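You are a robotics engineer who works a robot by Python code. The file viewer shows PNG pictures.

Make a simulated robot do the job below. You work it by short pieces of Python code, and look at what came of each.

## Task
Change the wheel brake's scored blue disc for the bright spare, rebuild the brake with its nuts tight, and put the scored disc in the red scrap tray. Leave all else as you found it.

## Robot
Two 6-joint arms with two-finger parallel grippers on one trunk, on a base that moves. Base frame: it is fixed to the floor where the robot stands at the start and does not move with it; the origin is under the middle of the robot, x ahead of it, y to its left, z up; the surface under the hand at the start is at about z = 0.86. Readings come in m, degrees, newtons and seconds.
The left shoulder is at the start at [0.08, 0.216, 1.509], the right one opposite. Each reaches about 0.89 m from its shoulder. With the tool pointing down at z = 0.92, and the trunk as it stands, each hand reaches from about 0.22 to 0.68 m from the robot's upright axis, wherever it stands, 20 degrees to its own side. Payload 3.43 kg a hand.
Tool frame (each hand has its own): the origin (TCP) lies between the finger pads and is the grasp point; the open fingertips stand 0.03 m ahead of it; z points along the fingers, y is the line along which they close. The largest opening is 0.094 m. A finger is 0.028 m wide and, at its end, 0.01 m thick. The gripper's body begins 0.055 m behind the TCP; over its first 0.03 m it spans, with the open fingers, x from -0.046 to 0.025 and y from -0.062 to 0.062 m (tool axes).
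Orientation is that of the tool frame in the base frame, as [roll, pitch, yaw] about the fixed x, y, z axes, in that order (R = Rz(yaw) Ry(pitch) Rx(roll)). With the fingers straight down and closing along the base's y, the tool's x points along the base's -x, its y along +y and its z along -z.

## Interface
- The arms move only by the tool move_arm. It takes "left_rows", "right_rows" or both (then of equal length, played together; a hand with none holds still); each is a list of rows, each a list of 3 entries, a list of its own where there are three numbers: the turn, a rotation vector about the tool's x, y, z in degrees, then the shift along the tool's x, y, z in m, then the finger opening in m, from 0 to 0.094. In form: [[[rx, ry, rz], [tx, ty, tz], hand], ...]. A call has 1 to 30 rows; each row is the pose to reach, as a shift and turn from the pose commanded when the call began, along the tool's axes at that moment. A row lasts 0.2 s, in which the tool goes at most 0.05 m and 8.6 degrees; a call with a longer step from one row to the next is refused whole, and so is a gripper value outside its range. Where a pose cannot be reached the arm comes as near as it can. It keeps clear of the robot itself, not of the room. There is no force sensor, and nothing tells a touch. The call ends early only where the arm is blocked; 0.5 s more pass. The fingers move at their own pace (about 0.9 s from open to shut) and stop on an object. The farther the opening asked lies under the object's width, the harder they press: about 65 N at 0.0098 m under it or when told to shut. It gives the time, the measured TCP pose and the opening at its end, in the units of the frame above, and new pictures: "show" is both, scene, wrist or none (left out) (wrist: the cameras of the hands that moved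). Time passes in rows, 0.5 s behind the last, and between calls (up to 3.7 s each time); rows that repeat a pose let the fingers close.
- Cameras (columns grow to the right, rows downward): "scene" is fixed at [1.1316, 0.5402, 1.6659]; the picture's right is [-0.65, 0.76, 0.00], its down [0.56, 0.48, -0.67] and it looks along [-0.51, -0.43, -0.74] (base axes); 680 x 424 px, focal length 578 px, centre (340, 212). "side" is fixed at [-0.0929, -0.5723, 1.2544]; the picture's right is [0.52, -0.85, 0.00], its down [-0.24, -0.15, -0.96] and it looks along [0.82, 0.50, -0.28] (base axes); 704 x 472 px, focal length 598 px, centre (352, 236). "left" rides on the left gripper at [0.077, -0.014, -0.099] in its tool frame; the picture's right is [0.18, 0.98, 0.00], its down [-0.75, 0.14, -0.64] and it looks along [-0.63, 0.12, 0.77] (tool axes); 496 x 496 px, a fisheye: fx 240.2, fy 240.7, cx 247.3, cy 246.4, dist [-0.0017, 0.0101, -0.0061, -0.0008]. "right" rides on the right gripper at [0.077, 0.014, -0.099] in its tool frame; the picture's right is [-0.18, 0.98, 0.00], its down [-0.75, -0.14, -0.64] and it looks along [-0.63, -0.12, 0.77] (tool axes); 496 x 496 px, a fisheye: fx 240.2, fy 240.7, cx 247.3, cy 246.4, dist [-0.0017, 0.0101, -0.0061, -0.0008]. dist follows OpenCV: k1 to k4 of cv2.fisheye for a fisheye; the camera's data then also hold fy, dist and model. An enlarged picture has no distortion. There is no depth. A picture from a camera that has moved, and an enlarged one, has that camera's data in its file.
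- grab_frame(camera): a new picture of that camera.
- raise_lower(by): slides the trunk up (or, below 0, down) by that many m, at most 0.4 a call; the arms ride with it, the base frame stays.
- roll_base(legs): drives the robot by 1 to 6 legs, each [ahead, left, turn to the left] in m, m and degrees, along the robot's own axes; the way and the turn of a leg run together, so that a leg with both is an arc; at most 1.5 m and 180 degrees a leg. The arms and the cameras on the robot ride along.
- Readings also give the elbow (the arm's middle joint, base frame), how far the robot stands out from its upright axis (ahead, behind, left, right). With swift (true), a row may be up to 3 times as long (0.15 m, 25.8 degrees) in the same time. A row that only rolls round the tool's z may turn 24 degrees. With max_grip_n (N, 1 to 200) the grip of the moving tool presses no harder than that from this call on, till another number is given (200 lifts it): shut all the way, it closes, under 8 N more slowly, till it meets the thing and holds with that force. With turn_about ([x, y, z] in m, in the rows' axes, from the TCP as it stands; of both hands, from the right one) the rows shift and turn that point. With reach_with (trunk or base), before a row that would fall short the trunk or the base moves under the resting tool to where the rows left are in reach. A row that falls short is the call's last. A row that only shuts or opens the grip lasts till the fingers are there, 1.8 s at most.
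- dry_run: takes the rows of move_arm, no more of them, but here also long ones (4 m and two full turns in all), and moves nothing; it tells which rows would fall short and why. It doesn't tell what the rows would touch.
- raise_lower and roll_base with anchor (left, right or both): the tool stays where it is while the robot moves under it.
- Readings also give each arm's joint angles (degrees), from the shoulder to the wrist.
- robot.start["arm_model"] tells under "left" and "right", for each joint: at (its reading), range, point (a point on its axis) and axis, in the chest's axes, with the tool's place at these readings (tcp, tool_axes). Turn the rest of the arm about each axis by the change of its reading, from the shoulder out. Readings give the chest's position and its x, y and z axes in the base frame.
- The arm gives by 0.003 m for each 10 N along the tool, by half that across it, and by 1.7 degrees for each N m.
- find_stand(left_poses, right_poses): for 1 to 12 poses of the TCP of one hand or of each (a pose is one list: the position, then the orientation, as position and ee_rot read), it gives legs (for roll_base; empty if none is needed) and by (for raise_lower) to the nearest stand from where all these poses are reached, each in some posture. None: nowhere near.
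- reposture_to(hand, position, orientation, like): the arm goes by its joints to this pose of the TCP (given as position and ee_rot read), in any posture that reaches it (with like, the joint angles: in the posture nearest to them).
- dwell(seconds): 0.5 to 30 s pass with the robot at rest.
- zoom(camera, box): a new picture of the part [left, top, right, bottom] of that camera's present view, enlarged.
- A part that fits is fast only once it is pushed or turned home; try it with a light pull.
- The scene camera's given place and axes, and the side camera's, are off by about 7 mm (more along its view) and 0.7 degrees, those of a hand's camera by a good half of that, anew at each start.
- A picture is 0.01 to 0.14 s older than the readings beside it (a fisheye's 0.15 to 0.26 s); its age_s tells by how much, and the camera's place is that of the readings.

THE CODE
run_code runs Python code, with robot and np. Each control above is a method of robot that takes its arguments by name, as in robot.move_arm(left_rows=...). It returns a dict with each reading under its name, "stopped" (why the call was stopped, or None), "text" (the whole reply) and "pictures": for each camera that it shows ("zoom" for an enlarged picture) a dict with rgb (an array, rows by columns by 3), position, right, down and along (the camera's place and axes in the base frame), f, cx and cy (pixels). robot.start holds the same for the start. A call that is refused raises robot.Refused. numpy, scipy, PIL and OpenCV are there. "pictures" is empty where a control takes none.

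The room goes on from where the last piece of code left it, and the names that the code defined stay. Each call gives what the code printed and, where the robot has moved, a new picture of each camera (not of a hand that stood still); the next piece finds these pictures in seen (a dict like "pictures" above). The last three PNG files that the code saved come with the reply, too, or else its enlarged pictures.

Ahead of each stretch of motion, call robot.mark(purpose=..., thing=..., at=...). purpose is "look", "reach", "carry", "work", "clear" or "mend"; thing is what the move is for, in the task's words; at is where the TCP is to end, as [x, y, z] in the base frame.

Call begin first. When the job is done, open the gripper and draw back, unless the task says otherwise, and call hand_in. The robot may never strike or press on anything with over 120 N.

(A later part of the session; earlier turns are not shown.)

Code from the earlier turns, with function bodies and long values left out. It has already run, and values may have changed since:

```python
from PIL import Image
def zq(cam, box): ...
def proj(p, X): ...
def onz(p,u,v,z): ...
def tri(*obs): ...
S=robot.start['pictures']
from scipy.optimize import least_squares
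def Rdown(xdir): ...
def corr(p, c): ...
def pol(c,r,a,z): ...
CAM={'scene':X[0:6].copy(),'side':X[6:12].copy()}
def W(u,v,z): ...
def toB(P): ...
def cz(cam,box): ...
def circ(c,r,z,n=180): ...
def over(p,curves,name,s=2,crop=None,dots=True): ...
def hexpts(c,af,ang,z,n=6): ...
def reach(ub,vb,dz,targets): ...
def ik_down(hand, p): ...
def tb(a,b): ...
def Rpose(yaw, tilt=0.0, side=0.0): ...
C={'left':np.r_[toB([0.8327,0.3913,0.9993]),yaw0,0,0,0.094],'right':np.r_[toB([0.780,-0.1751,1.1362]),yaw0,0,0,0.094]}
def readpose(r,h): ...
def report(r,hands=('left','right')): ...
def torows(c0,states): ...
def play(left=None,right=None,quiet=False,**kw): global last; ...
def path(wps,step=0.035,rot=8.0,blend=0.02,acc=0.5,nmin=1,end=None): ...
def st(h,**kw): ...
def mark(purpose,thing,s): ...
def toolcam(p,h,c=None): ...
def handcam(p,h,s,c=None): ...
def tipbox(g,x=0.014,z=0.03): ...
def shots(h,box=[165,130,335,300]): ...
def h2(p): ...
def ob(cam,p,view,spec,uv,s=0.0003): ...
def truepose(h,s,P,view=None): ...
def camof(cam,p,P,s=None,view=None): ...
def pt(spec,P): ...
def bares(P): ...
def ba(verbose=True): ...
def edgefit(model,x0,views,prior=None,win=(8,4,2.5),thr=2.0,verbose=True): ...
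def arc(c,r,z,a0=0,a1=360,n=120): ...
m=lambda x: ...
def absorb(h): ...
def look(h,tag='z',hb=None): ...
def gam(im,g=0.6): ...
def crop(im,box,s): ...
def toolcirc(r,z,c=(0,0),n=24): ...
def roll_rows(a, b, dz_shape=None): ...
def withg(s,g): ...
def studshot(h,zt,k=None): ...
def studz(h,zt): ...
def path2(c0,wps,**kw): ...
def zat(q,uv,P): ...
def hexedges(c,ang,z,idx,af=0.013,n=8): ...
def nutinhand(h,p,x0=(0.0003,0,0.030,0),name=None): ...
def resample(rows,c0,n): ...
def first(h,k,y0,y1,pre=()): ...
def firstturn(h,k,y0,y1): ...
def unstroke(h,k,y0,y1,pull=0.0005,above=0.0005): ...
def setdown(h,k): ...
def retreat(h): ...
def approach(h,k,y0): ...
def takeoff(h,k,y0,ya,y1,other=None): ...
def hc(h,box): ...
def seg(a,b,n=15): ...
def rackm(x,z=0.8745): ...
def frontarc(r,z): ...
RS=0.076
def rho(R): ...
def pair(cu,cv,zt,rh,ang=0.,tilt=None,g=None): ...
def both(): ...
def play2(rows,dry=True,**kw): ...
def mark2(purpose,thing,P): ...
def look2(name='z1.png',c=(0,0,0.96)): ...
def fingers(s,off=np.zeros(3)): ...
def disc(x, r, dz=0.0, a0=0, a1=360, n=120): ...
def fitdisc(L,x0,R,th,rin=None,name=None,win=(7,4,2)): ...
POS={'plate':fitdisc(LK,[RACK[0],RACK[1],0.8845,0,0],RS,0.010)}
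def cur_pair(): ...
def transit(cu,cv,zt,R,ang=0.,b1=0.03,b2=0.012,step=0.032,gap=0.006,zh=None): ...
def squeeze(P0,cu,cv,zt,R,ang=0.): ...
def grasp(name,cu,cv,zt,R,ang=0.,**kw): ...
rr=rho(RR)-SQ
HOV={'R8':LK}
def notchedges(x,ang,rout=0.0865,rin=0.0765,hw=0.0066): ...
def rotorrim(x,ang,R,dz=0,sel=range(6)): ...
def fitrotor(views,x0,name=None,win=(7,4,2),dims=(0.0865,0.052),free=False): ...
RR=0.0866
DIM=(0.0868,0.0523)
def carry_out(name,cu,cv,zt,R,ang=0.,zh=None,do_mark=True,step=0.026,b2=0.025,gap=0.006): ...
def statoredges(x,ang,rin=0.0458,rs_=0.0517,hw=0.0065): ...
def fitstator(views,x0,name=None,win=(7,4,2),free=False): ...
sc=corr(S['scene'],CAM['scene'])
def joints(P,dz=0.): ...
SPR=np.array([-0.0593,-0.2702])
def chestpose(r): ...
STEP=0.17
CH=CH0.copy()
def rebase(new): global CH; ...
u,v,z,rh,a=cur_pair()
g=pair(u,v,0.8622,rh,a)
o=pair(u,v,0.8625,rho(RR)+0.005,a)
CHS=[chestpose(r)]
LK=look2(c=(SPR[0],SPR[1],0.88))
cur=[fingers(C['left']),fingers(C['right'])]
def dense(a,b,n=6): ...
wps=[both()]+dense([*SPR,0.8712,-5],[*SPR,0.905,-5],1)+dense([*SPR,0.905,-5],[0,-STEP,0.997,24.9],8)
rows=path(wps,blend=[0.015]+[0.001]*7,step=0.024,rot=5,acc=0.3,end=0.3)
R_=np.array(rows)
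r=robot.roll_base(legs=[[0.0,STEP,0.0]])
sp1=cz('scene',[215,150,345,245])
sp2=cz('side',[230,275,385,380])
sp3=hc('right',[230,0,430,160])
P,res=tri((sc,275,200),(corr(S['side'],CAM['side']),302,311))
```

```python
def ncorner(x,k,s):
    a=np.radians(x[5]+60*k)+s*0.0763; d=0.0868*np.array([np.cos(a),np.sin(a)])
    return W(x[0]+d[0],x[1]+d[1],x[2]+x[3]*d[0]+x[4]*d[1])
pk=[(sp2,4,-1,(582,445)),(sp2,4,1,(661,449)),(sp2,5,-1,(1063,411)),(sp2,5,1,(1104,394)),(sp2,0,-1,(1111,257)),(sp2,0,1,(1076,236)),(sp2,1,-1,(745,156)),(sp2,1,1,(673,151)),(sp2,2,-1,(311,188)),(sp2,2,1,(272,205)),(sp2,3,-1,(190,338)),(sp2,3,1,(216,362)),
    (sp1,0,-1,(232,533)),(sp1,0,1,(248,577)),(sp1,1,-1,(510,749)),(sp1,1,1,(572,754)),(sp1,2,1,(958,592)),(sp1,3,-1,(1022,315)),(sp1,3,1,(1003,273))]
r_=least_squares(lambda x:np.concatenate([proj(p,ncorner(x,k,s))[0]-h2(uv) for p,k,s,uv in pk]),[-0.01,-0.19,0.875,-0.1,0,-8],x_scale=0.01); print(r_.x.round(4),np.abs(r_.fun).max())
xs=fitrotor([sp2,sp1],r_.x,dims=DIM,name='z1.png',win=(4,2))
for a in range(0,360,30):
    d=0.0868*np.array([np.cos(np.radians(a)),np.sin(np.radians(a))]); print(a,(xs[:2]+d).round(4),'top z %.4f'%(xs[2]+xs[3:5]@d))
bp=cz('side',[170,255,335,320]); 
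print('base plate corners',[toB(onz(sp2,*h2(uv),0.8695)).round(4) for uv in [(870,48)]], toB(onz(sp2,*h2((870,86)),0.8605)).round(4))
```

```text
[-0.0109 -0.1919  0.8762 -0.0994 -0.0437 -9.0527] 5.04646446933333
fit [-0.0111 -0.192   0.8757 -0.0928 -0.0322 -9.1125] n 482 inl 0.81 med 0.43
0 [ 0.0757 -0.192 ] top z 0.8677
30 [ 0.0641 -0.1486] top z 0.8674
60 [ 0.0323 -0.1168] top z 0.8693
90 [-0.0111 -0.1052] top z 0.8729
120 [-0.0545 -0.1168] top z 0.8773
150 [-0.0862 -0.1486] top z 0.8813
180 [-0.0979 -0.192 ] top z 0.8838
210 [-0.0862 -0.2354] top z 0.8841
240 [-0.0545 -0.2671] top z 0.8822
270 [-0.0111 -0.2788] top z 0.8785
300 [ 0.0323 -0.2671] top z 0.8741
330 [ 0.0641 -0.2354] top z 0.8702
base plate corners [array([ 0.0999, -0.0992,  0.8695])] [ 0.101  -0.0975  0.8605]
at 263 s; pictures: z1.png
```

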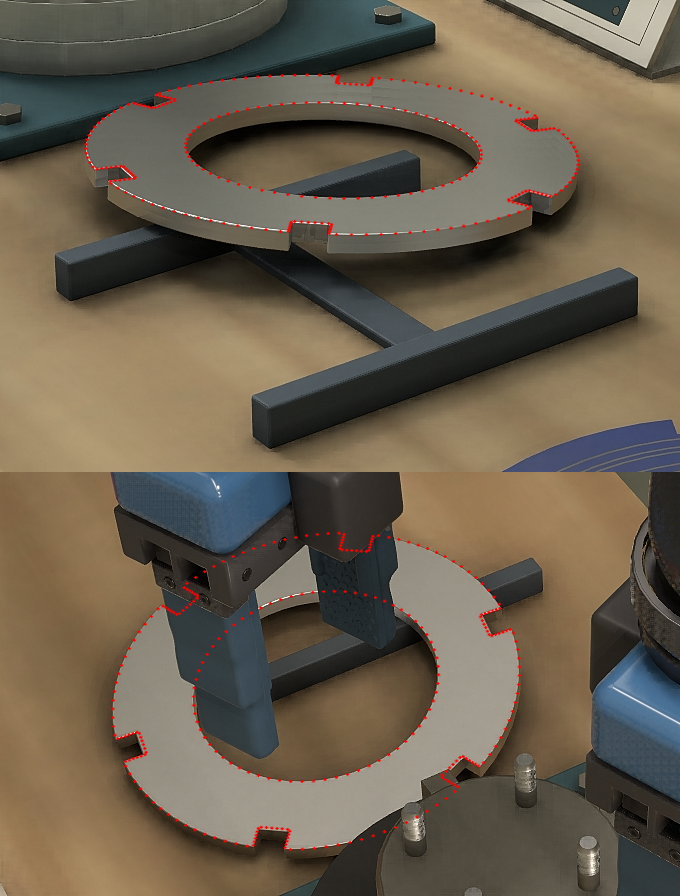

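```python
ang=xs[5]+270; e=np.array([np.cos(np.radians(ang)),np.sin(np.radians(ang))]); d=0.0686*e
nrm=np.array([-xs[3],-xs[4],1]); nrm/=np.linalg.norm(nrm)
ptop=np.r_[xs[:2]+d,xs[2]+xs[3:5]@d]
yawp=ang-90; R0=Rdown(yawp); zt_=R0.T@(-nrm); tl=-np.degrees(np.arcsin(zt_[0])); sd=-np.degrees(np.arcsin(zt_[1]))
print(yawp,tl,sd,Rpose(yawp,tl,sd)[:,2],-nrm)
DEPTH=0.0105
PIN=np.r_[ptop+nrm*(0.03-DEPTH),yawp,tl,sd,0.056]; hov=PIN.copy(); hov[:3]+=nrm*0.022
mid=st('right',u=0.01,v=-0.2,z=1.005,yaw=225,tilt=-2,side=1)
rows=path2(C['right'],[mid,hov],blend=0.05,step=0.03,rot=8,end=0.3)
print(robot.dry_run(right_rows=torows(C['right'],rows))['text'])
mark('mend','bright spare disc (pick up after it slipped)',PIN)
r=play(right=rows); CHS=[chestpose(r)]; print(CHS,CH); report(r,['left'])
a=cz('side',[230,255,385,360]); b=hc('right',[160,100,340,280])
Image.fromarray(np.hstack([over(a,[fingers(C['right'])],None,s=1),over(b,[disc(xs,0.0868)[:,0],disc(xs,0.0523)[:,0]],None,s=1)[:472]])).save('z1.png')
```

```text
170.8874934021988 -4.937457215791459 2.65256398283685 [-0.09222041 -0.03207902 -0.99522175] [-0.09231146 -0.03206442 -0.99521378]
every row is in reach
right cmd [-0.0181 -0.2584  0.9202] yaw 170.9 | err mm [-3.5 -2.   1.5] rot(tool) [-0.1 -0.1 -0.1] | grip 0.0558 | j [-2.6, 2.0, 0.0, 90.7, -1.3, -97.8, 12.0]
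t 267.3 chest z 1.508 stopped None
[array([-0.45335612, -0.06024333,  1.508     ,  0.4624203 ])] [-0.453274   -0.05701328  1.5087      0.47514453]
left cmd [-0.0407  0.0824  1.0255] yaw 115.0 | err mm [ 0.7 -1.1  2.6] rot(tool) [-0.1  0.1  0.5] | grip 0.0562 | j [-12.3, -1.0, 0.0, 113.3, 1.6, -111.1, -53.1]
t 267.3 chest z 1.508 stopped None
at 267 s; pictures: scene, right, side, z1.png
```

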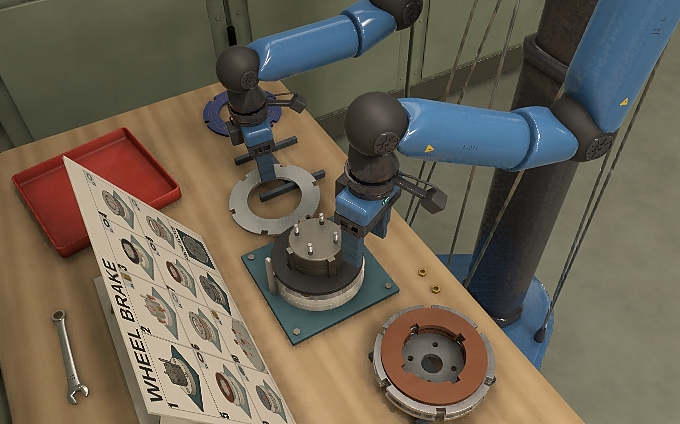

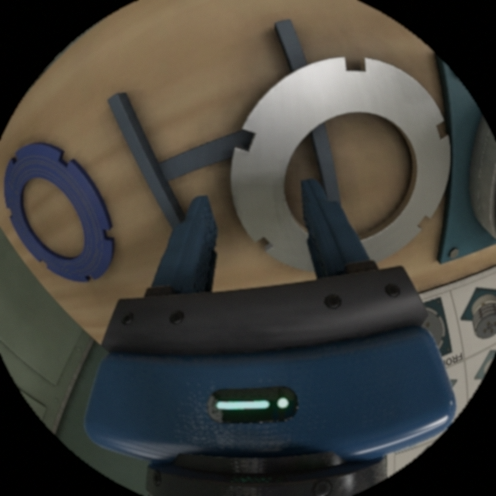

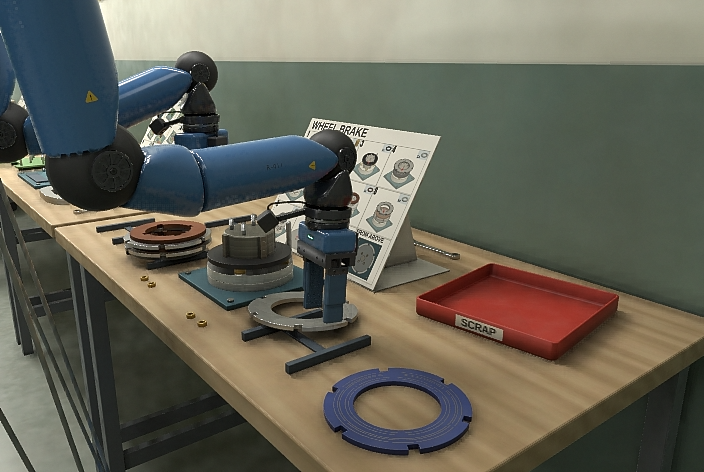

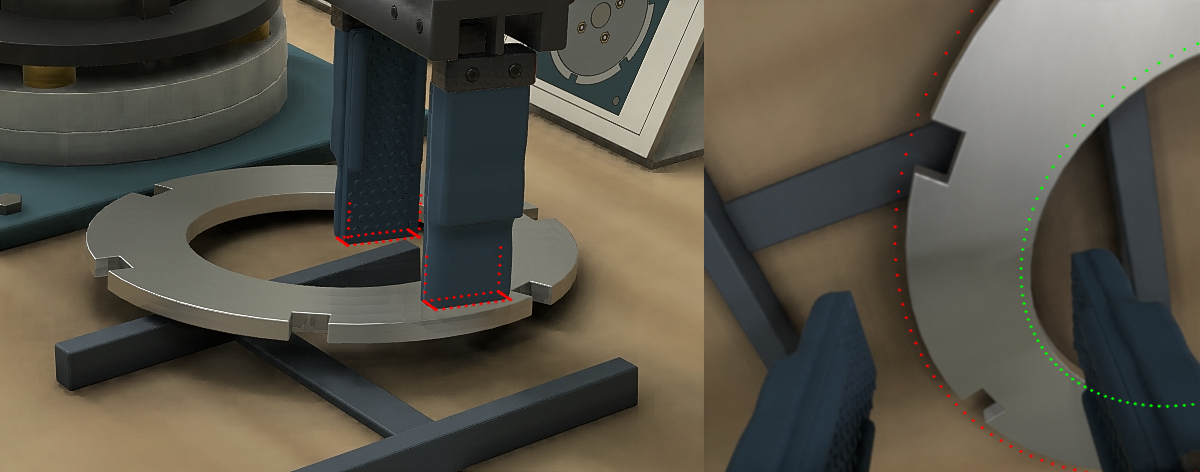

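```python
rebase(np.array([-0.4538,-0.0597,1.5083,0.4624]))
rows=path([C['right'],PIN],step=0.012,end=0.35)
r=play(right=rows+[withg(PIN,0.0)]); CHS.append(chestpose(r))
assert 0.030<r['right_grip_width']<0.039
# carry to just over the rack, level and with a notch toward the pin
ZSP=0.8812
PUT=np.r_[SPR[0],SPR[1]-0.0686,ZSP+0.03-DEPTH,180,0,0,0.0]
w1=C['right'].copy(); w1[2]+=0.022; w1[4:6]=0
w2=PUT.copy(); w2[2]+=0.013
r=play(right=path2(C['right'],[w1,w2],blend=0.008,step=0.018,rot=3,acc=0.35,end=0.3)); CHS.append(chestpose(r))
sp1=cz('scene',[215,120,345,215]); sp2=cz('side',[230,275,385,380])
x=fitrotor([sp2,sp1],[SPR[0],SPR[1],ZSP+0.010,0,-0.02,0],dims=DIM,name='z1.png',win=(10,6,4,2))
```

```text
right cmd [-0.0201 -0.2591  0.8983] yaw 170.9 | err mm [-1.8 -1.4  2. ] rot(tool) [-0.1 -0.1 -0.1] | grip 0.0359 | j [-2.9, 2.4, 0.0, 86.3, -1.3, -93.9, 12.3]
t 269.5 chest z 1.508 stopped None
right cmd [-0.0593 -0.3388  0.9137] yaw 180.0 | err mm [-2.  -0.3 -0.6] rot(tool) [ 0.2 -0.2  0.2] | grip 0.0357 | j [12.0, -6.5, 0.0, 98.7, -0.2, -91.8, -11.4]
t 272.2 chest z 1.5091 stopped None
fit [-0.0597 -0.2704  0.8923  0.0018 -0.0097 -0.2676] n 460 inl 0.84 med 0.46
at 272 s; pictures: scene, right, side, z1.png
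```

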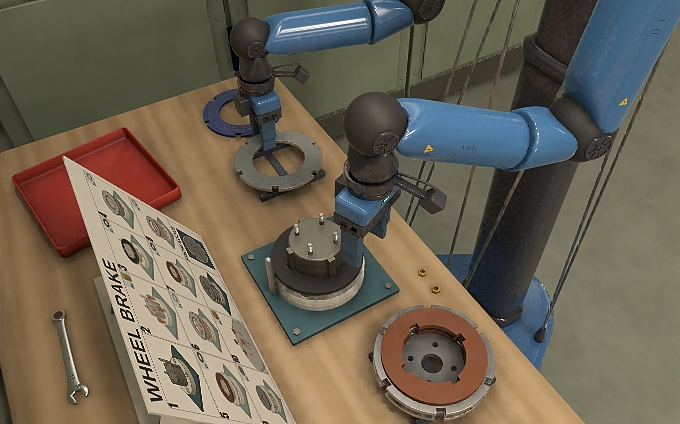

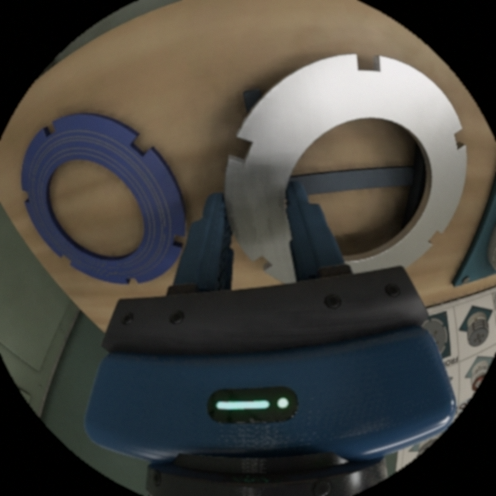

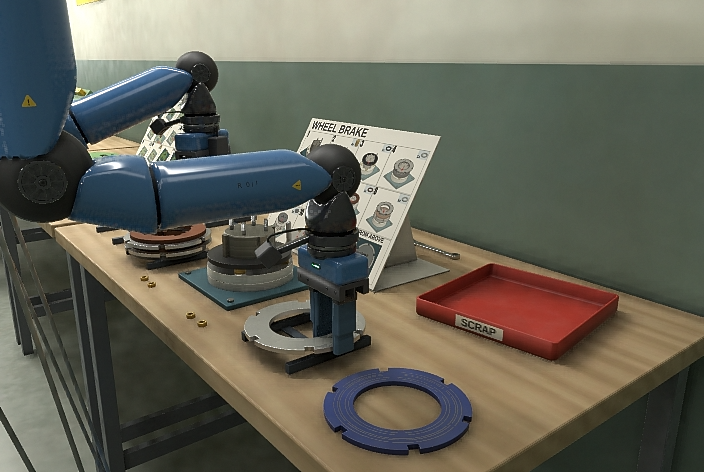

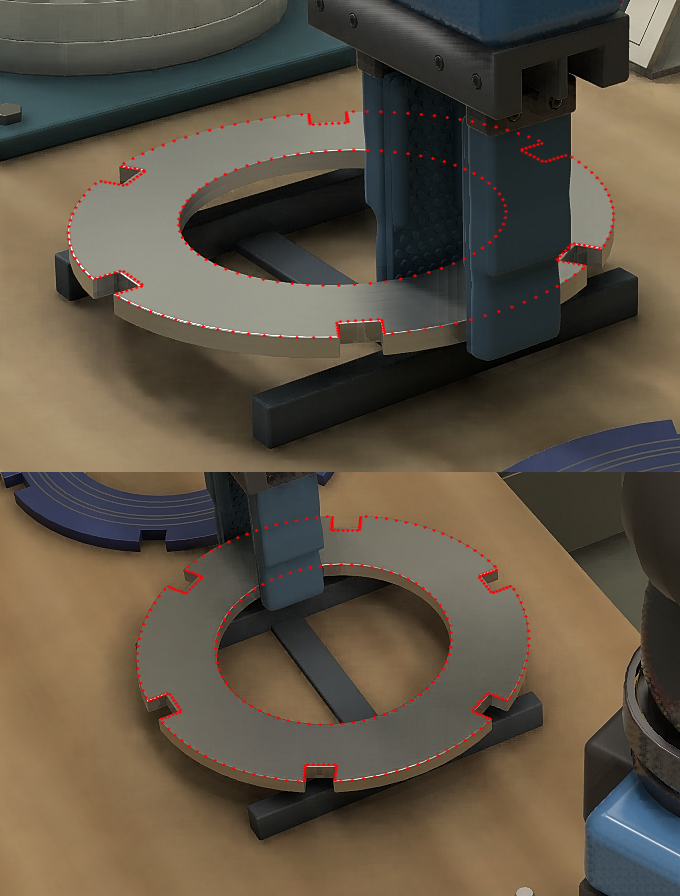

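```python
g=st('right',z=C['right'][2]-0.0118,yaw=180.3)
r=play(right=path([C['right'],g],step=0.006,end=0.3)+[withg(g,0.052)]); CHS.append(chestpose(r))
sp1=cz('scene',[215,120,345,215]); sp2=cz('side',[230,275,385,380])
x=fitrotor([sp2,sp1],[SPR[0],SPR[1],ZSP,0,0,0],dims=DIM); POS['spare2']=x
print(np.mean(CHS,0),CH)
m_=np.mean(CHS,0); rebase(np.array([m_[0],m_[1],1.5083,m_[3]]))
SPR=x[:2].copy(); SQ=0.007; rr=rho(RR)-SQ; rs=rho(RS)-SQ
ZD=0.8665
goal=pair(*SPR,ZD,rho(RR)+0.006,x[5]); hov=pair(*SPR,0.892,rho(RR)+0.008,x[5])
w1=np.r_[C['left']+(hov[:7]-C['left'])*0.15,st('right',z=0.925)]; w1[2]=1.027
w2=np.r_[C['left']+(hov[:7]-C['left'])*0.88,w1[7:]+(hov[7:]-w1[7:])*0.65]; w2[2]=1.015
rows=path([both(),w1,w2,hov,goal],blend=[0.012,0.03,0.01],step=0.032,rot=8,end=0.3)
print(np.array(rows)[:,[0,1,2,3,7,8,9,10]].round(3))
mark2('mend','bright spare disc (grip anew with both hands)',goal)
rows+=squeeze(rows[-1],*SPR,ZD,RR,x[5])
r=play2(rows); CHS.append(chestpose(r))
LK=look2(c=(SPR[0],SPR[1],0.88))
```

```text
right cmd [-0.0593 -0.3388  0.9019] yaw 180.3 | err mm [-1.1  2.   1. ] rot(tool) [ 0.1 -0.4  0.5] | grip 0.0521 | j [11.9, -6.1, 0.0, 96.2, 0.0, -89.8, -11.3]
t 273.9 chest z 1.5082 stopped None
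fit [-0.0587 -0.2693  0.881   0.003   0.     -0.2839] n 463 inl 0.84 med 0.44
[-0.45279249 -0.06054094  1.508325    0.4624203 ] [-0.4538 -0.0597  1.5083  0.4624]
[[-4.10000e-02  6.80000e-02  1.02600e+00  1.13913e+02 -5.80000e-02
  -3.40000e-01  9.09000e-01  1.80300e+02]
 [-4.30000e-02  4.30000e-02  1.02700e+00  1.11251e+02 -5.80000e-02
  -3.40000e-01  9.23000e-01  1.81229e+02]
 [-4.50000e-02  1.70000e-02  1.02500e+00  1.08620e+02 -5.80000e-02
  -3.43000e-01  9.25000e-01  1.88471e+02]
 [-4.60000e-02 -6.00000e-03  1.02400e+00  1.06220e+02 -5.80000e-02
  -3.46000e-01  9.24000e-01  1.96024e+02]
 [-4.80000e-02 -2.90000e-02  1.02200e+00  1.03820e+02 -5.90000e-02
  -3.49000e-01  9.24000e-01  2.03578e+02]
 [-5.00000e-02 -5.20000e-02  1.02100e+00  1.01421e+02 -5.90000e-02
  -3.52000e-01  9.24000e-01  2.11131e+02]
 [-5.20000e-02 -7.50000e-02  1.01900e+00  9.90210e+01 -5.90000e-02
  -3.54000e-01  9.23000e-01  2.18685e+02]
 [-5.30000e-02 -9.80000e-02  1.01800e+00  9.66210e+01 -5.90000e-02
  -3.57000e-01  9.23000e-01  2.26238e+02]
 [-5.50000e-02 -1.20000e-01  1.01400e+00  9.43710e+01 -5.90000e-02
  -3.60000e-01  9.23000e-01  2.33791e+02]
 [-5.60000e-02 -1.35000e-01  1.00300e+00  9.27290e+01 -5.90000e-02
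  -3.63000e-01  9.23000e-01  2.41345e+02]
 [-5.70000e-02 -1.45000e-01  9.83000e-01  9.17350e+01 -5.90000e-02
  -3.66000e-01  9.22000e-01  2.48898e+02]
 [-5.70000e-02 -1.52000e-01  9.61000e-01  9.10030e+01 -5.90000e-02
  -3.69000e-01  9.22000e-01  2.56452e+02]
 [-5.80000e-02 -1.59000e-01  9.38000e-01  9.02700e+01 -5.90000e-02
  -3.72000e-01  9.22000e-01  2.64005e+02]
 [-5.80000e-02 -1.65000e-01  9.17000e-01  8.97470e+01 -5.90000e-02
  -3.74000e-01  9.17000e-01  2.69400e+02]
 [-5.80000e-02 -1.66000e-01  9.01000e-01  8.97160e+01 -5.90000e-02
  -3.73000e-01  9.02000e-01  2.69716e+02]
 [-5.80000e-02 -1.66000e-01  8.95000e-01  8.97160e+01 -5.90000e-02
  -3.72000e-01  8.96000e-01  2.69716e+02]]
left cmd [-0.0583 -0.1795  0.895 ] yaw 89.7 | err mm [-1.3  6.5  1.2] rot(tool) [-0.4  0.9 -0.3] | grip 0.0559 | j [-46.4, 16.7, 0.0, 67.1, 0.5, -82.7, -44.1]
right cmd [-0.0592 -0.3591  0.896 ] yaw 269.7 | err mm [-3.7 -2.9 -0.3] rot(tool) [0.3 0.8 0.8] | grip 0.0560 | j [17.1, -5.1, 0.0, 94.1, 1.2, -89.1, -105.5]
t 278.1 chest z 1.5092 stopped None
at 278 s; pictures: scene, right, left, side, z1.png
```

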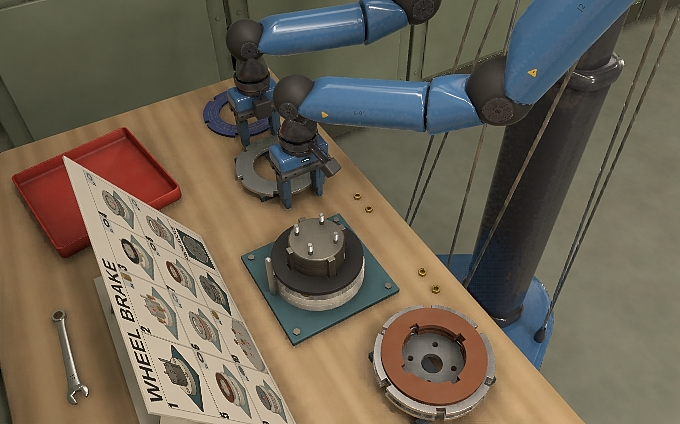

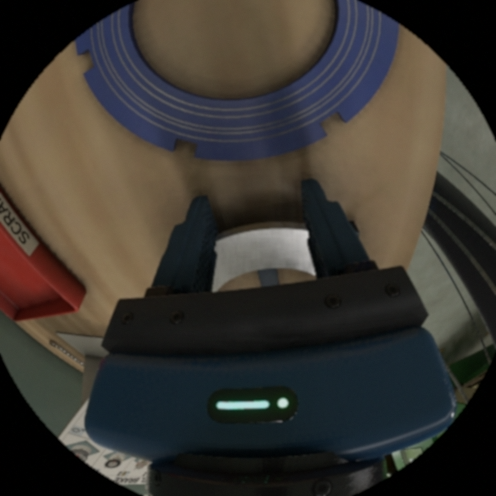

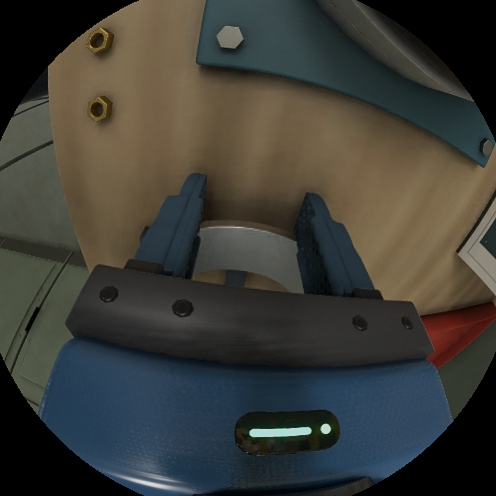

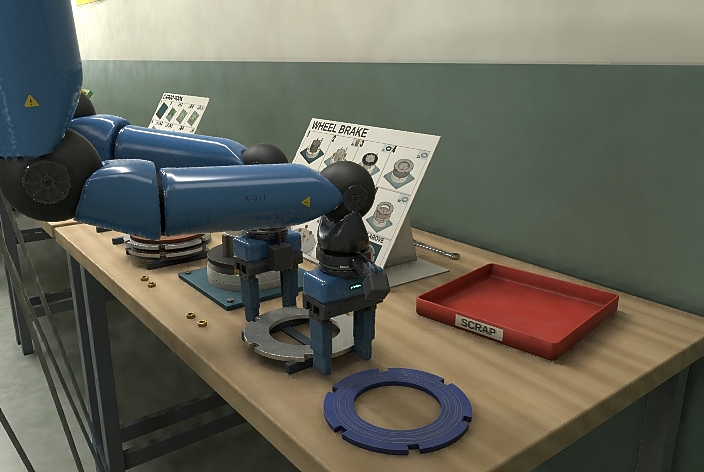

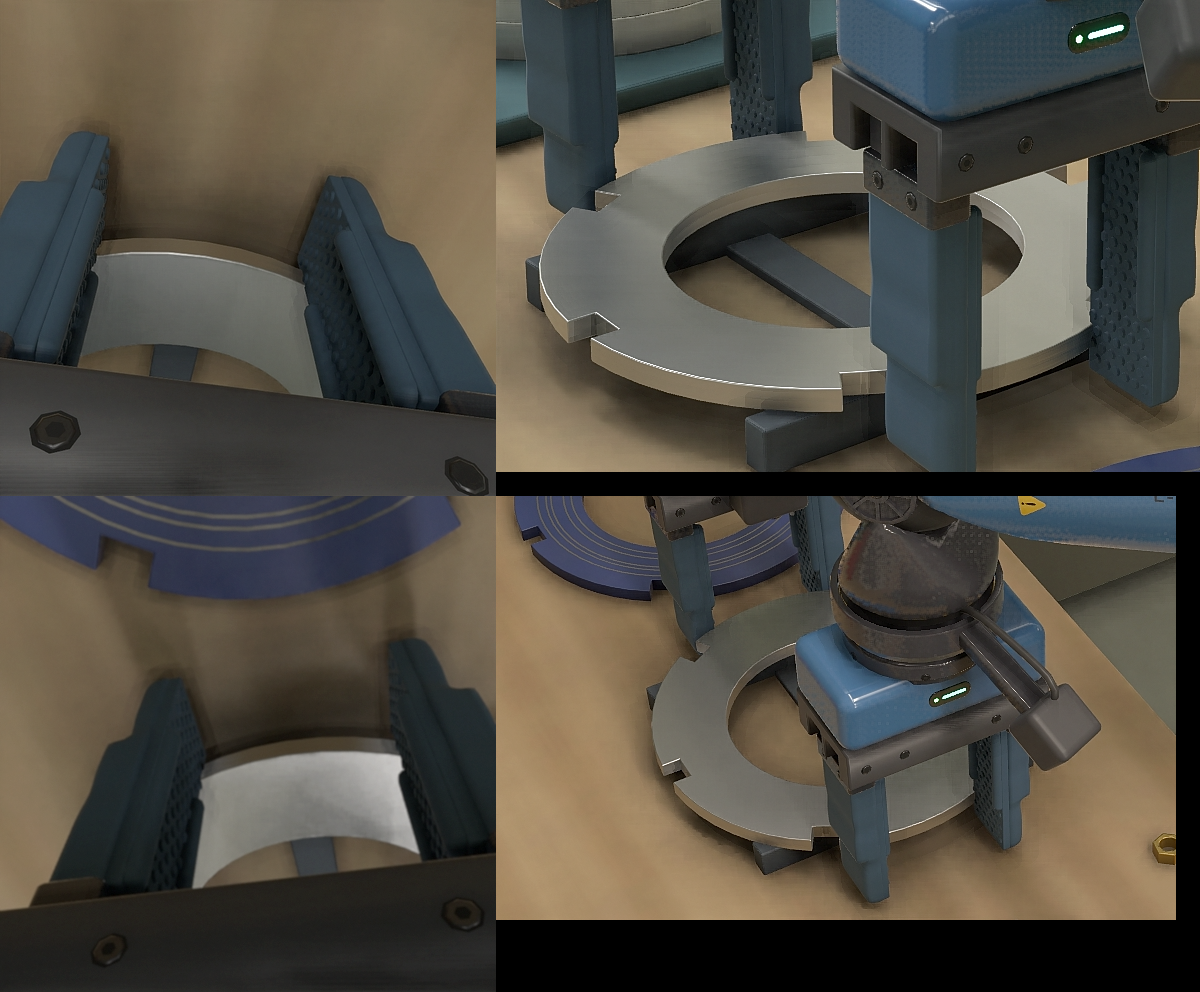

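```python
u,v,z,rh,a=cur_pair()
g1=pair(u+0.0016,v-0.0008,z,rh,a); g2=pair(u+0.0016,v-0.0008,z+0.012,rh,a)
mark2('carry','bright spare disc',pair(0,0,0.9115,rr))
rows=[g1]+path2(g1,[g2],step=0.006)
r=play2(rows); CHS.append(chestpose(r))
LK=look2(c=(SPR[0],SPR[1],0.89))
x=fitrotor([LK['side'],LK['scene']],[SPR[0],SPR[1],0.891,0,0,0],dims=DIM); print(cur_pair())
def inhand(L,R=0.0868,rin=0.0523,dz0=0.008):
    out=[]
    for h in ('left','right'):
        q=toolcam(L[h],h); c0=np.array([-0.0955,0,0.03-dz0])
        def m(x):
            def f(a,r): return np.c_[x[0]+r*np.cos(a),x[1]+r*np.sin(a),np.full(len(a),x[2])]
            a=np.radians(np.linspace(-14,14,30)); b=np.radians(np.linspace(-25,25,30))
            return [np.vstack([np.stack([f(a,R),f(a+0.01,R)],1),np.stack([f(b,rin),f(b+0.01,rin)],1)])]
        out.append(edgefit(m,[-0.0955,0,0.03-dz0],[q],prior=[0.0005,0.005,0.005],win=(8,4,2),verbose=False).round(4))
    return out
print('R8 ref',inhand(HOV['R8'],dz0=0.009)); print('now',inhand(LK,dz0=0.014))
```

```text
left cmd [-0.0567 -0.1803  0.907 ] yaw 89.7 | err mm [-1.1  7.1 -2.8] rot(tool) [-0.   1.2 -0.2] | grip 0.0559 | j [-46.4, 16.8, 0.0, 68.6, 0.5, -84.7, -44.1]
right cmd [-0.0576 -0.3599  0.908 ] yaw 269.7 | err mm [-2.1 -2.7 -0.6] rot(tool) [0.4 0.8 0.4] | grip 0.0560 | j [17.0, -5.2, 0.0, 96.2, 1.2, -91.1, -105.8]
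t 279.6 chest z 1.5086 stopped None
fit [-0.0585 -0.2677  0.891   0.003  -0.012   0.0637] n 270 inl 0.51 med 0.96
(np.float64(-0.05712666168961594), np.float64(-0.2700720776946886), np.float64(0.8785000000000001), np.float64(0.07477597446683228), np.float64(-0.28390624589192726))
R8 ref [array([-0.0956, -0.0004,  0.023 ]), array([-0.0972, -0.001 ,  0.0235])]
now [array([-0.0931, -0.004 ,  0.0164]), array([-0.0994,  0.0026,  0.0246])]
at 280 s; pictures: scene, right, left, side, z1.png
```

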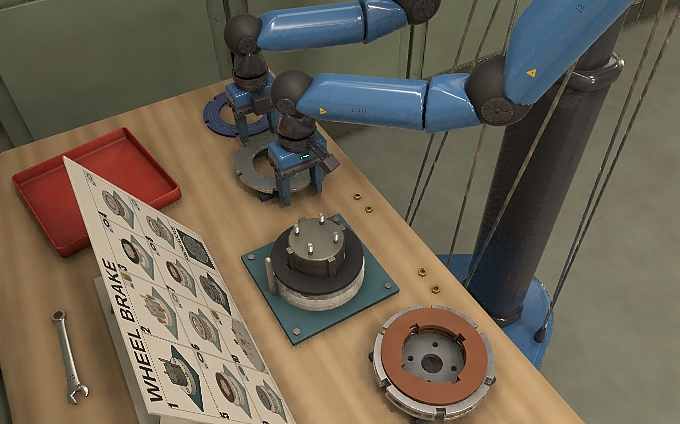

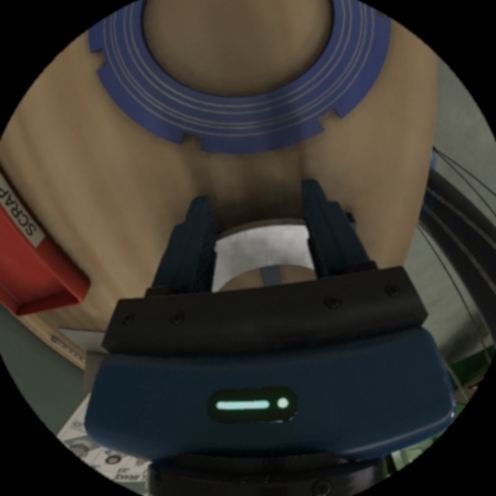

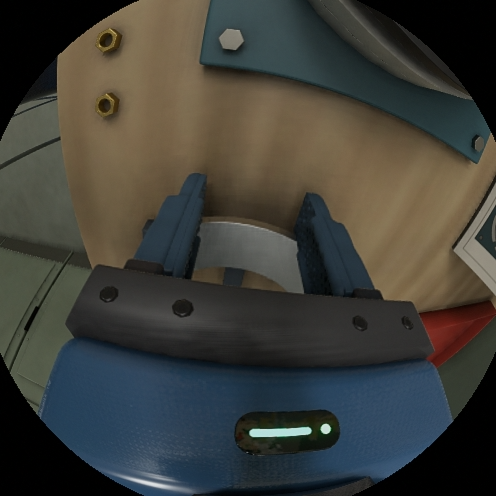

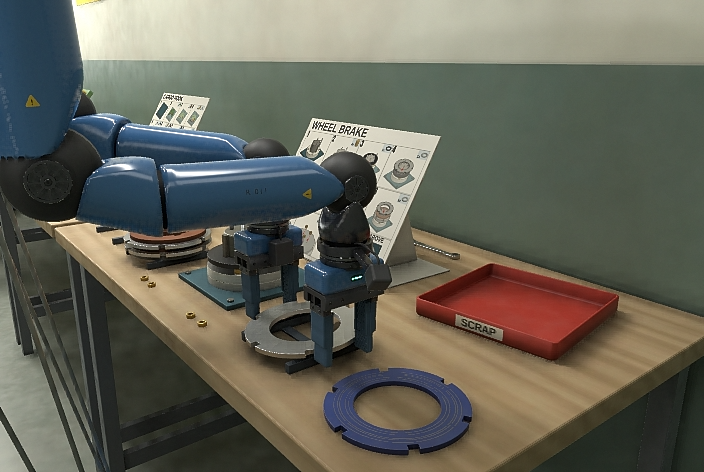

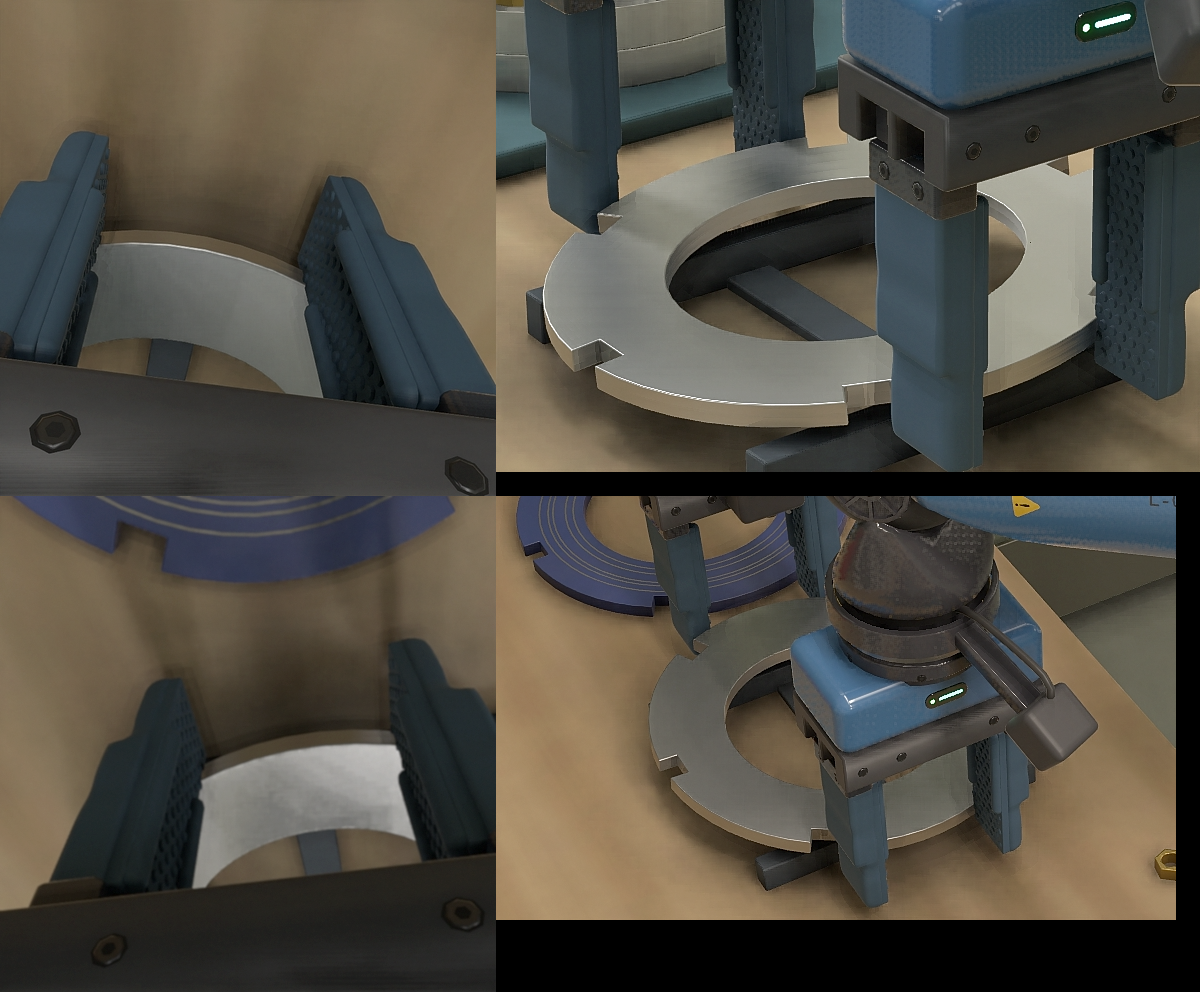

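```python
best=None
for su in (0.03,0.06,0.09,0.12):
    x=fitrotor([LK['side'],LK['scene']],[SPR[0],SPR[1],0.881+su*0.07,su,0,0],dims=DIM,win=(10,6,4,2))
x=fitrotor([LK['side'],LK['scene']],[SPR[0],SPR[1],0.881+0.07*0.07,0.07,0,0],dims=DIM,win=(10,6,4,2),name='z1.png')
ims=[]
for h,boxes in (('left',[[170,190,250,270],[255,205,335,285]]),('right',[[180,195,260,275],[260,185,340,265]])):
    ims.append(np.hstack([gam(zq(h,b)['rgb'],0.7) for b in boxes]))
Image.fromarray(np.vstack(ims)).save('z2.png')
```

```text
fit [-0.058  -0.2674  0.8846  0.0266  0.0099  0.3783] n 287 inl 0.52 med 0.96
fit [-0.0572 -0.2661  0.8851  0.0603  0.028   0.2608] n 295 inl 0.58 med 0.84
fit [-0.058  -0.2672  0.8883  0.0788 -0.0208  0.1221] n 438 inl 0.72 med 0.54
fit [-0.058  -0.2672  0.8883  0.0788 -0.0208  0.1229] n 438 inl 0.72 med 0.52
fit [-0.058  -0.2672  0.8883  0.0788 -0.0208  0.1242] n 438 inl 0.72 med 0.53
at 280 s; pictures: z1.png, z2.png
```

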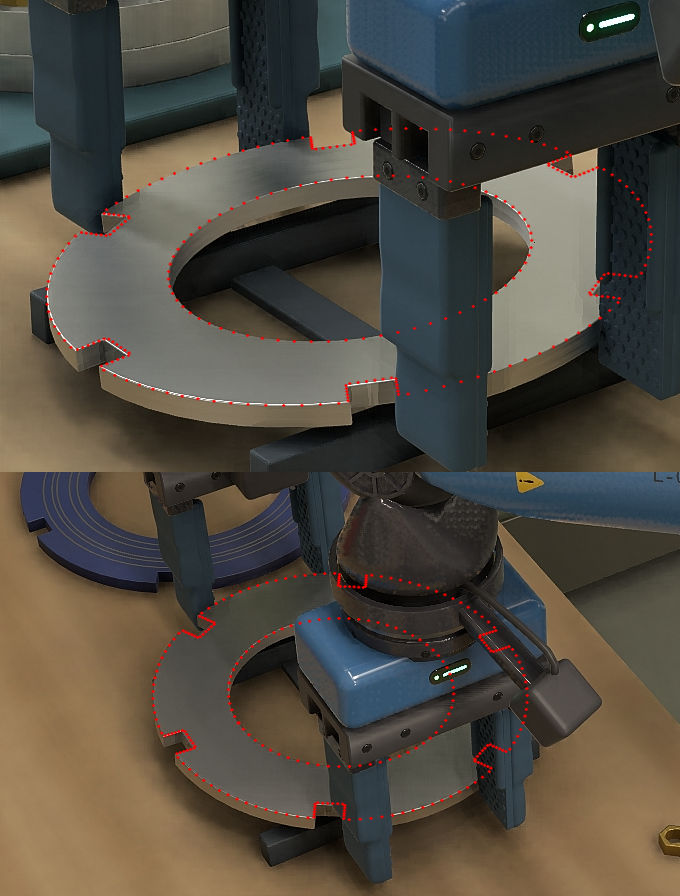

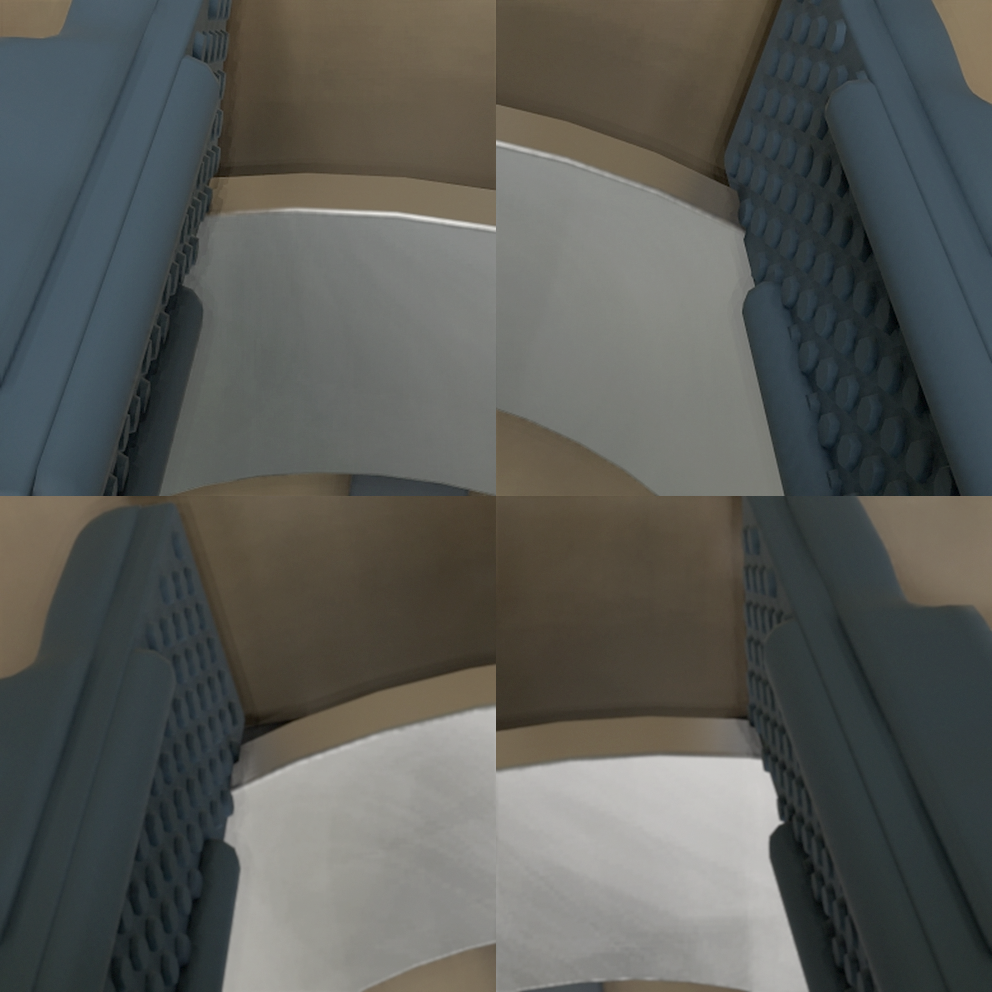

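```python
u,v,z,rh,a=cur_pair()
mark2('mend','bright spare disc (seat it on all four fingers)',pair(u,v,ZD,rh,a))
g1=pair(u,v,ZD-0.0003,rh,a); g2=pair(u,v,ZD-0.0003,rh,a,g=0.051); g3=pair(u,v,ZD+0.011,rh,a,g=0.051)
rows=path([both(),g1],step=0.006,end=0.3)+[g2]
r=play2(rows); CHS.append(chestpose(r))
LK=look2(c=(SPR[0],SPR[1],0.885))
x=fitrotor([LK['side'],LK['scene']],[SPR[0],SPR[1]+0.001,0.881,0,0,0],dims=DIM)
r=play2(path2(both(),[g3],step=0.006)); CHS.append(chestpose(r))
LK=look2(c=(SPR[0],SPR[1],0.885))
x=fitrotor([LK['side'],LK['scene']],[SPR[0],SPR[1]+0.001,0.890,0,0,0],dims=DIM,win=(10,6,4,2),name='z2.png')
```

```text
left cmd [-0.0567 -0.1803  0.8947] yaw 89.7 | err mm [-3.   7.9  0.8] rot(tool) [0.1 1.1 0.9] | grip 0.0510 | j [-46.4, 17.1, 0.0, 66.4, 0.8, -83.0, -45.4]
right cmd [-0.0576 -0.3599  0.8957] yaw 269.7 | err mm [-2.3 -2.   3.4] rot(tool) [ 0.1  1.  -0.6] | grip 0.0649 | j [16.7, -4.6, 0.0, 94.0, 0.9, -89.6, -106.5]
t 281.7 chest z 1.508 stopped None
fit [-6.0700e-02 -2.6740e-01  8.8100e-01  2.4000e-03 -5.0000e-04 -1.4133e+00] n 423 inl 0.73 med 0.55
left cmd [-0.0567 -0.1803  0.906 ] yaw 89.7 | err mm [-2.2  8.4 -3.7] rot(tool) [0.1 1.5 0.6] | grip 0.0512 | j [-46.4, 16.7, 0.0, 68.4, 0.4, -84.7, -44.9]
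right cmd [-0.0576 -0.3599  0.907 ] yaw 269.7 | err mm [-2.5 -2.8 -2.4] rot(tool) [-0.   1.1 -0.3] | grip 0.0512 | j [16.7, -5.0, 0.0, 95.7, 0.9, -90.9, -106.1]
t 283.1 chest z 1.5078 stopped None
fit [-5.9900e-02 -2.6680e-01  8.8820e-01 -6.0000e-04 -3.6000e-03 -1.2531e+00] n 420 inl 0.74 med 0.5
at 283 s; pictures: scene, right, left, side, z1.png, z2.png
```

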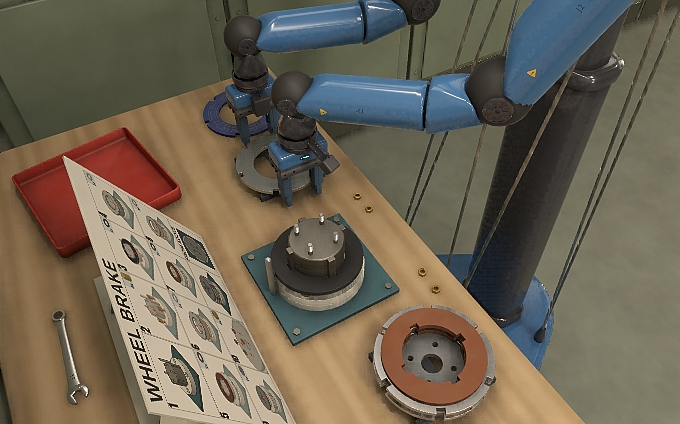

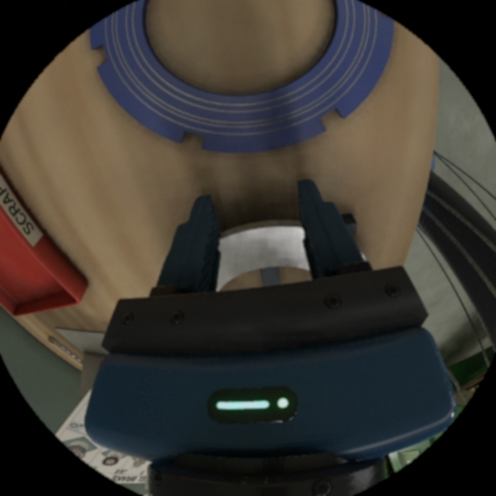

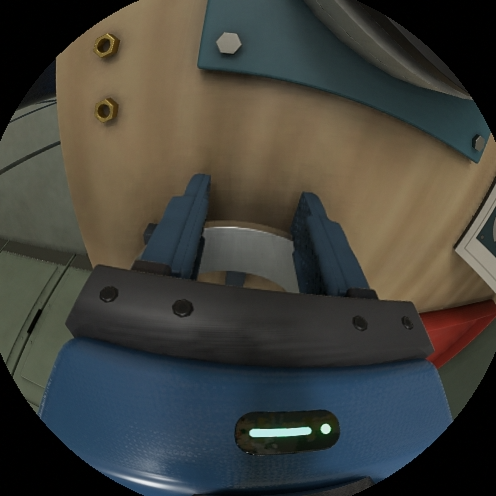

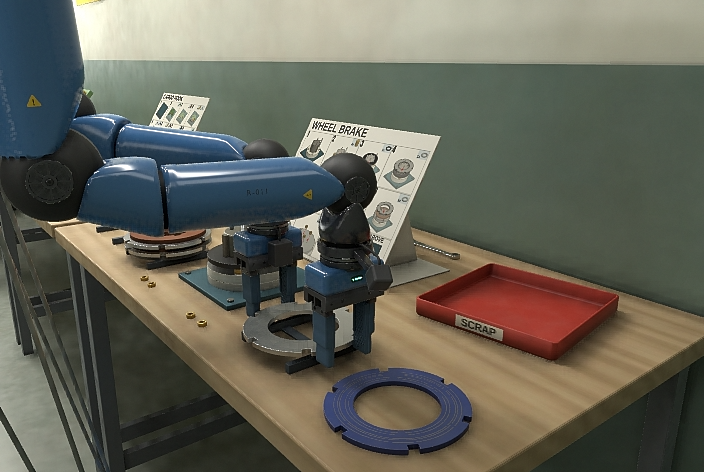

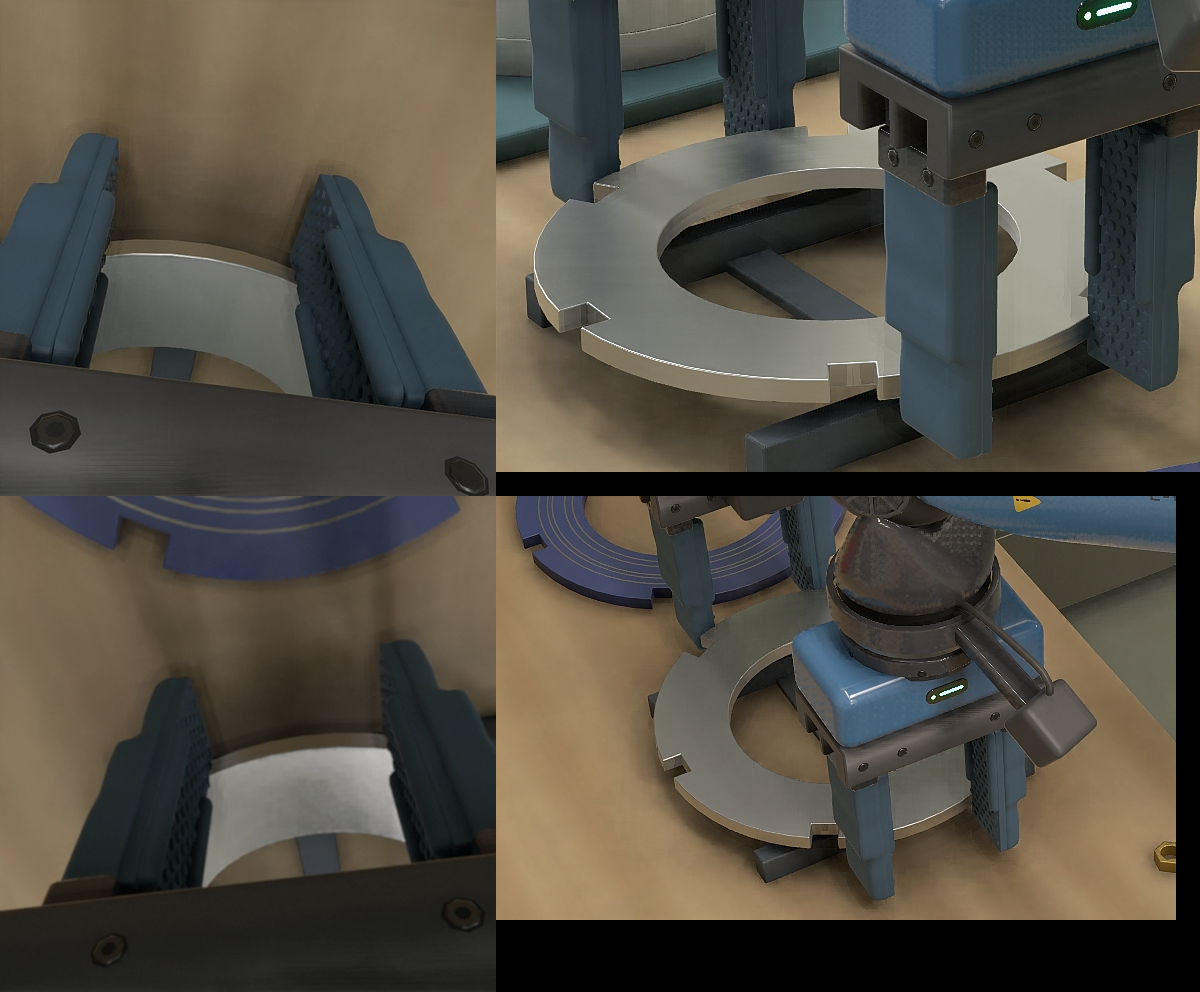

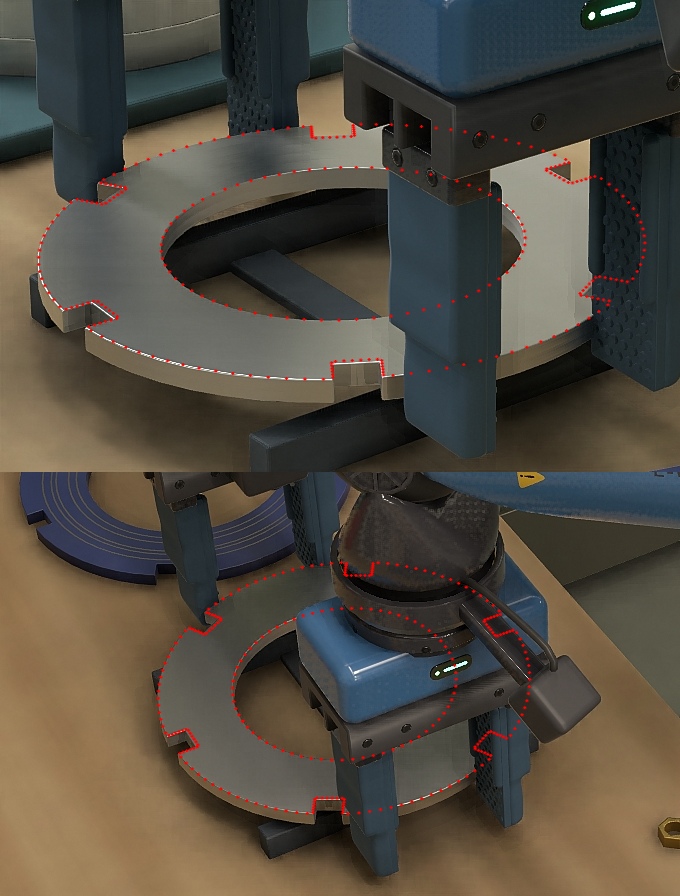

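```python
GC=0.051
u,v,z,rh,a=cur_pair(); rh2=rh-0.003
off=np.array([x[0]-u,x[1]-v]); da=x[5]-a; dzt=x[2]-z; print(off,da,dzt)
g0=pair(u,v,z+0.003,rh2,a)
tu,tv=-off[0]*0.7,-off[1]*0.7; ta=-da
rows=path([both(),g0],step=0.004,end=0.8)
rows+=path2(g0,[pair(u,v,0.992,rh2,a),pair(tu,tv,0.994,rh2,ta),pair(tu,tv,0.9735-dzt,rh2,ta)],blend=[0.022,0.008],step=0.02,acc=0.25,end=0.25)
print(len(rows))
mark2('carry','bright spare disc',pair(tu,tv,0.9115,rh2,ta))
r=play2(rows); CHS.append(chestpose(r))
LK=look2()
x=fitrotor([LK['side'],LK['scene']],[0,0,0.9735,0,0,0],dims=DIM,win=(10,6,4,2),name='z2.png'); print(cur_pair())
```

```text
[-0.00274837  0.0032843 ] -0.9691887035599074 0.010743847763479142
28
left cmd [5.000e-04 8.450e-02 9.912e-01] yaw 91.0 | err mm [ 0.8  9.8 -1.4] rot(tool) [0.1 1.7 1. ] | grip 0.0512 | j [-9.7, 4.1, 0.0, 100.8, 0.3, -104.9, -80.6]
right cmd [ 0.0034 -0.0891  0.9922] yaw 271.0 | err mm [-1.3 -7.8 -2.2] rot(tool) [0.2 1.7 0.3] | grip 0.0512 | j [-25.1, 9.3, 0.0, 94.4, 0.3, -103.4, -65.0]
t 289.2 chest z 1.5089 stopped None
fit [ 6.000e-04 -3.000e-04  9.738e-01 -7.700e-03  1.790e-02 -5.267e-01] n 395 inl 0.81 med 0.46
(np.float64(0.0019238562053171524), np.float64(-0.002299009043473965), np.float64(0.9627561522365209), np.float64(0.07177597446683226), np.float64(0.969188703559908))
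at 289 s; pictures: scene, right, left, side, z1.png, z2.png
```

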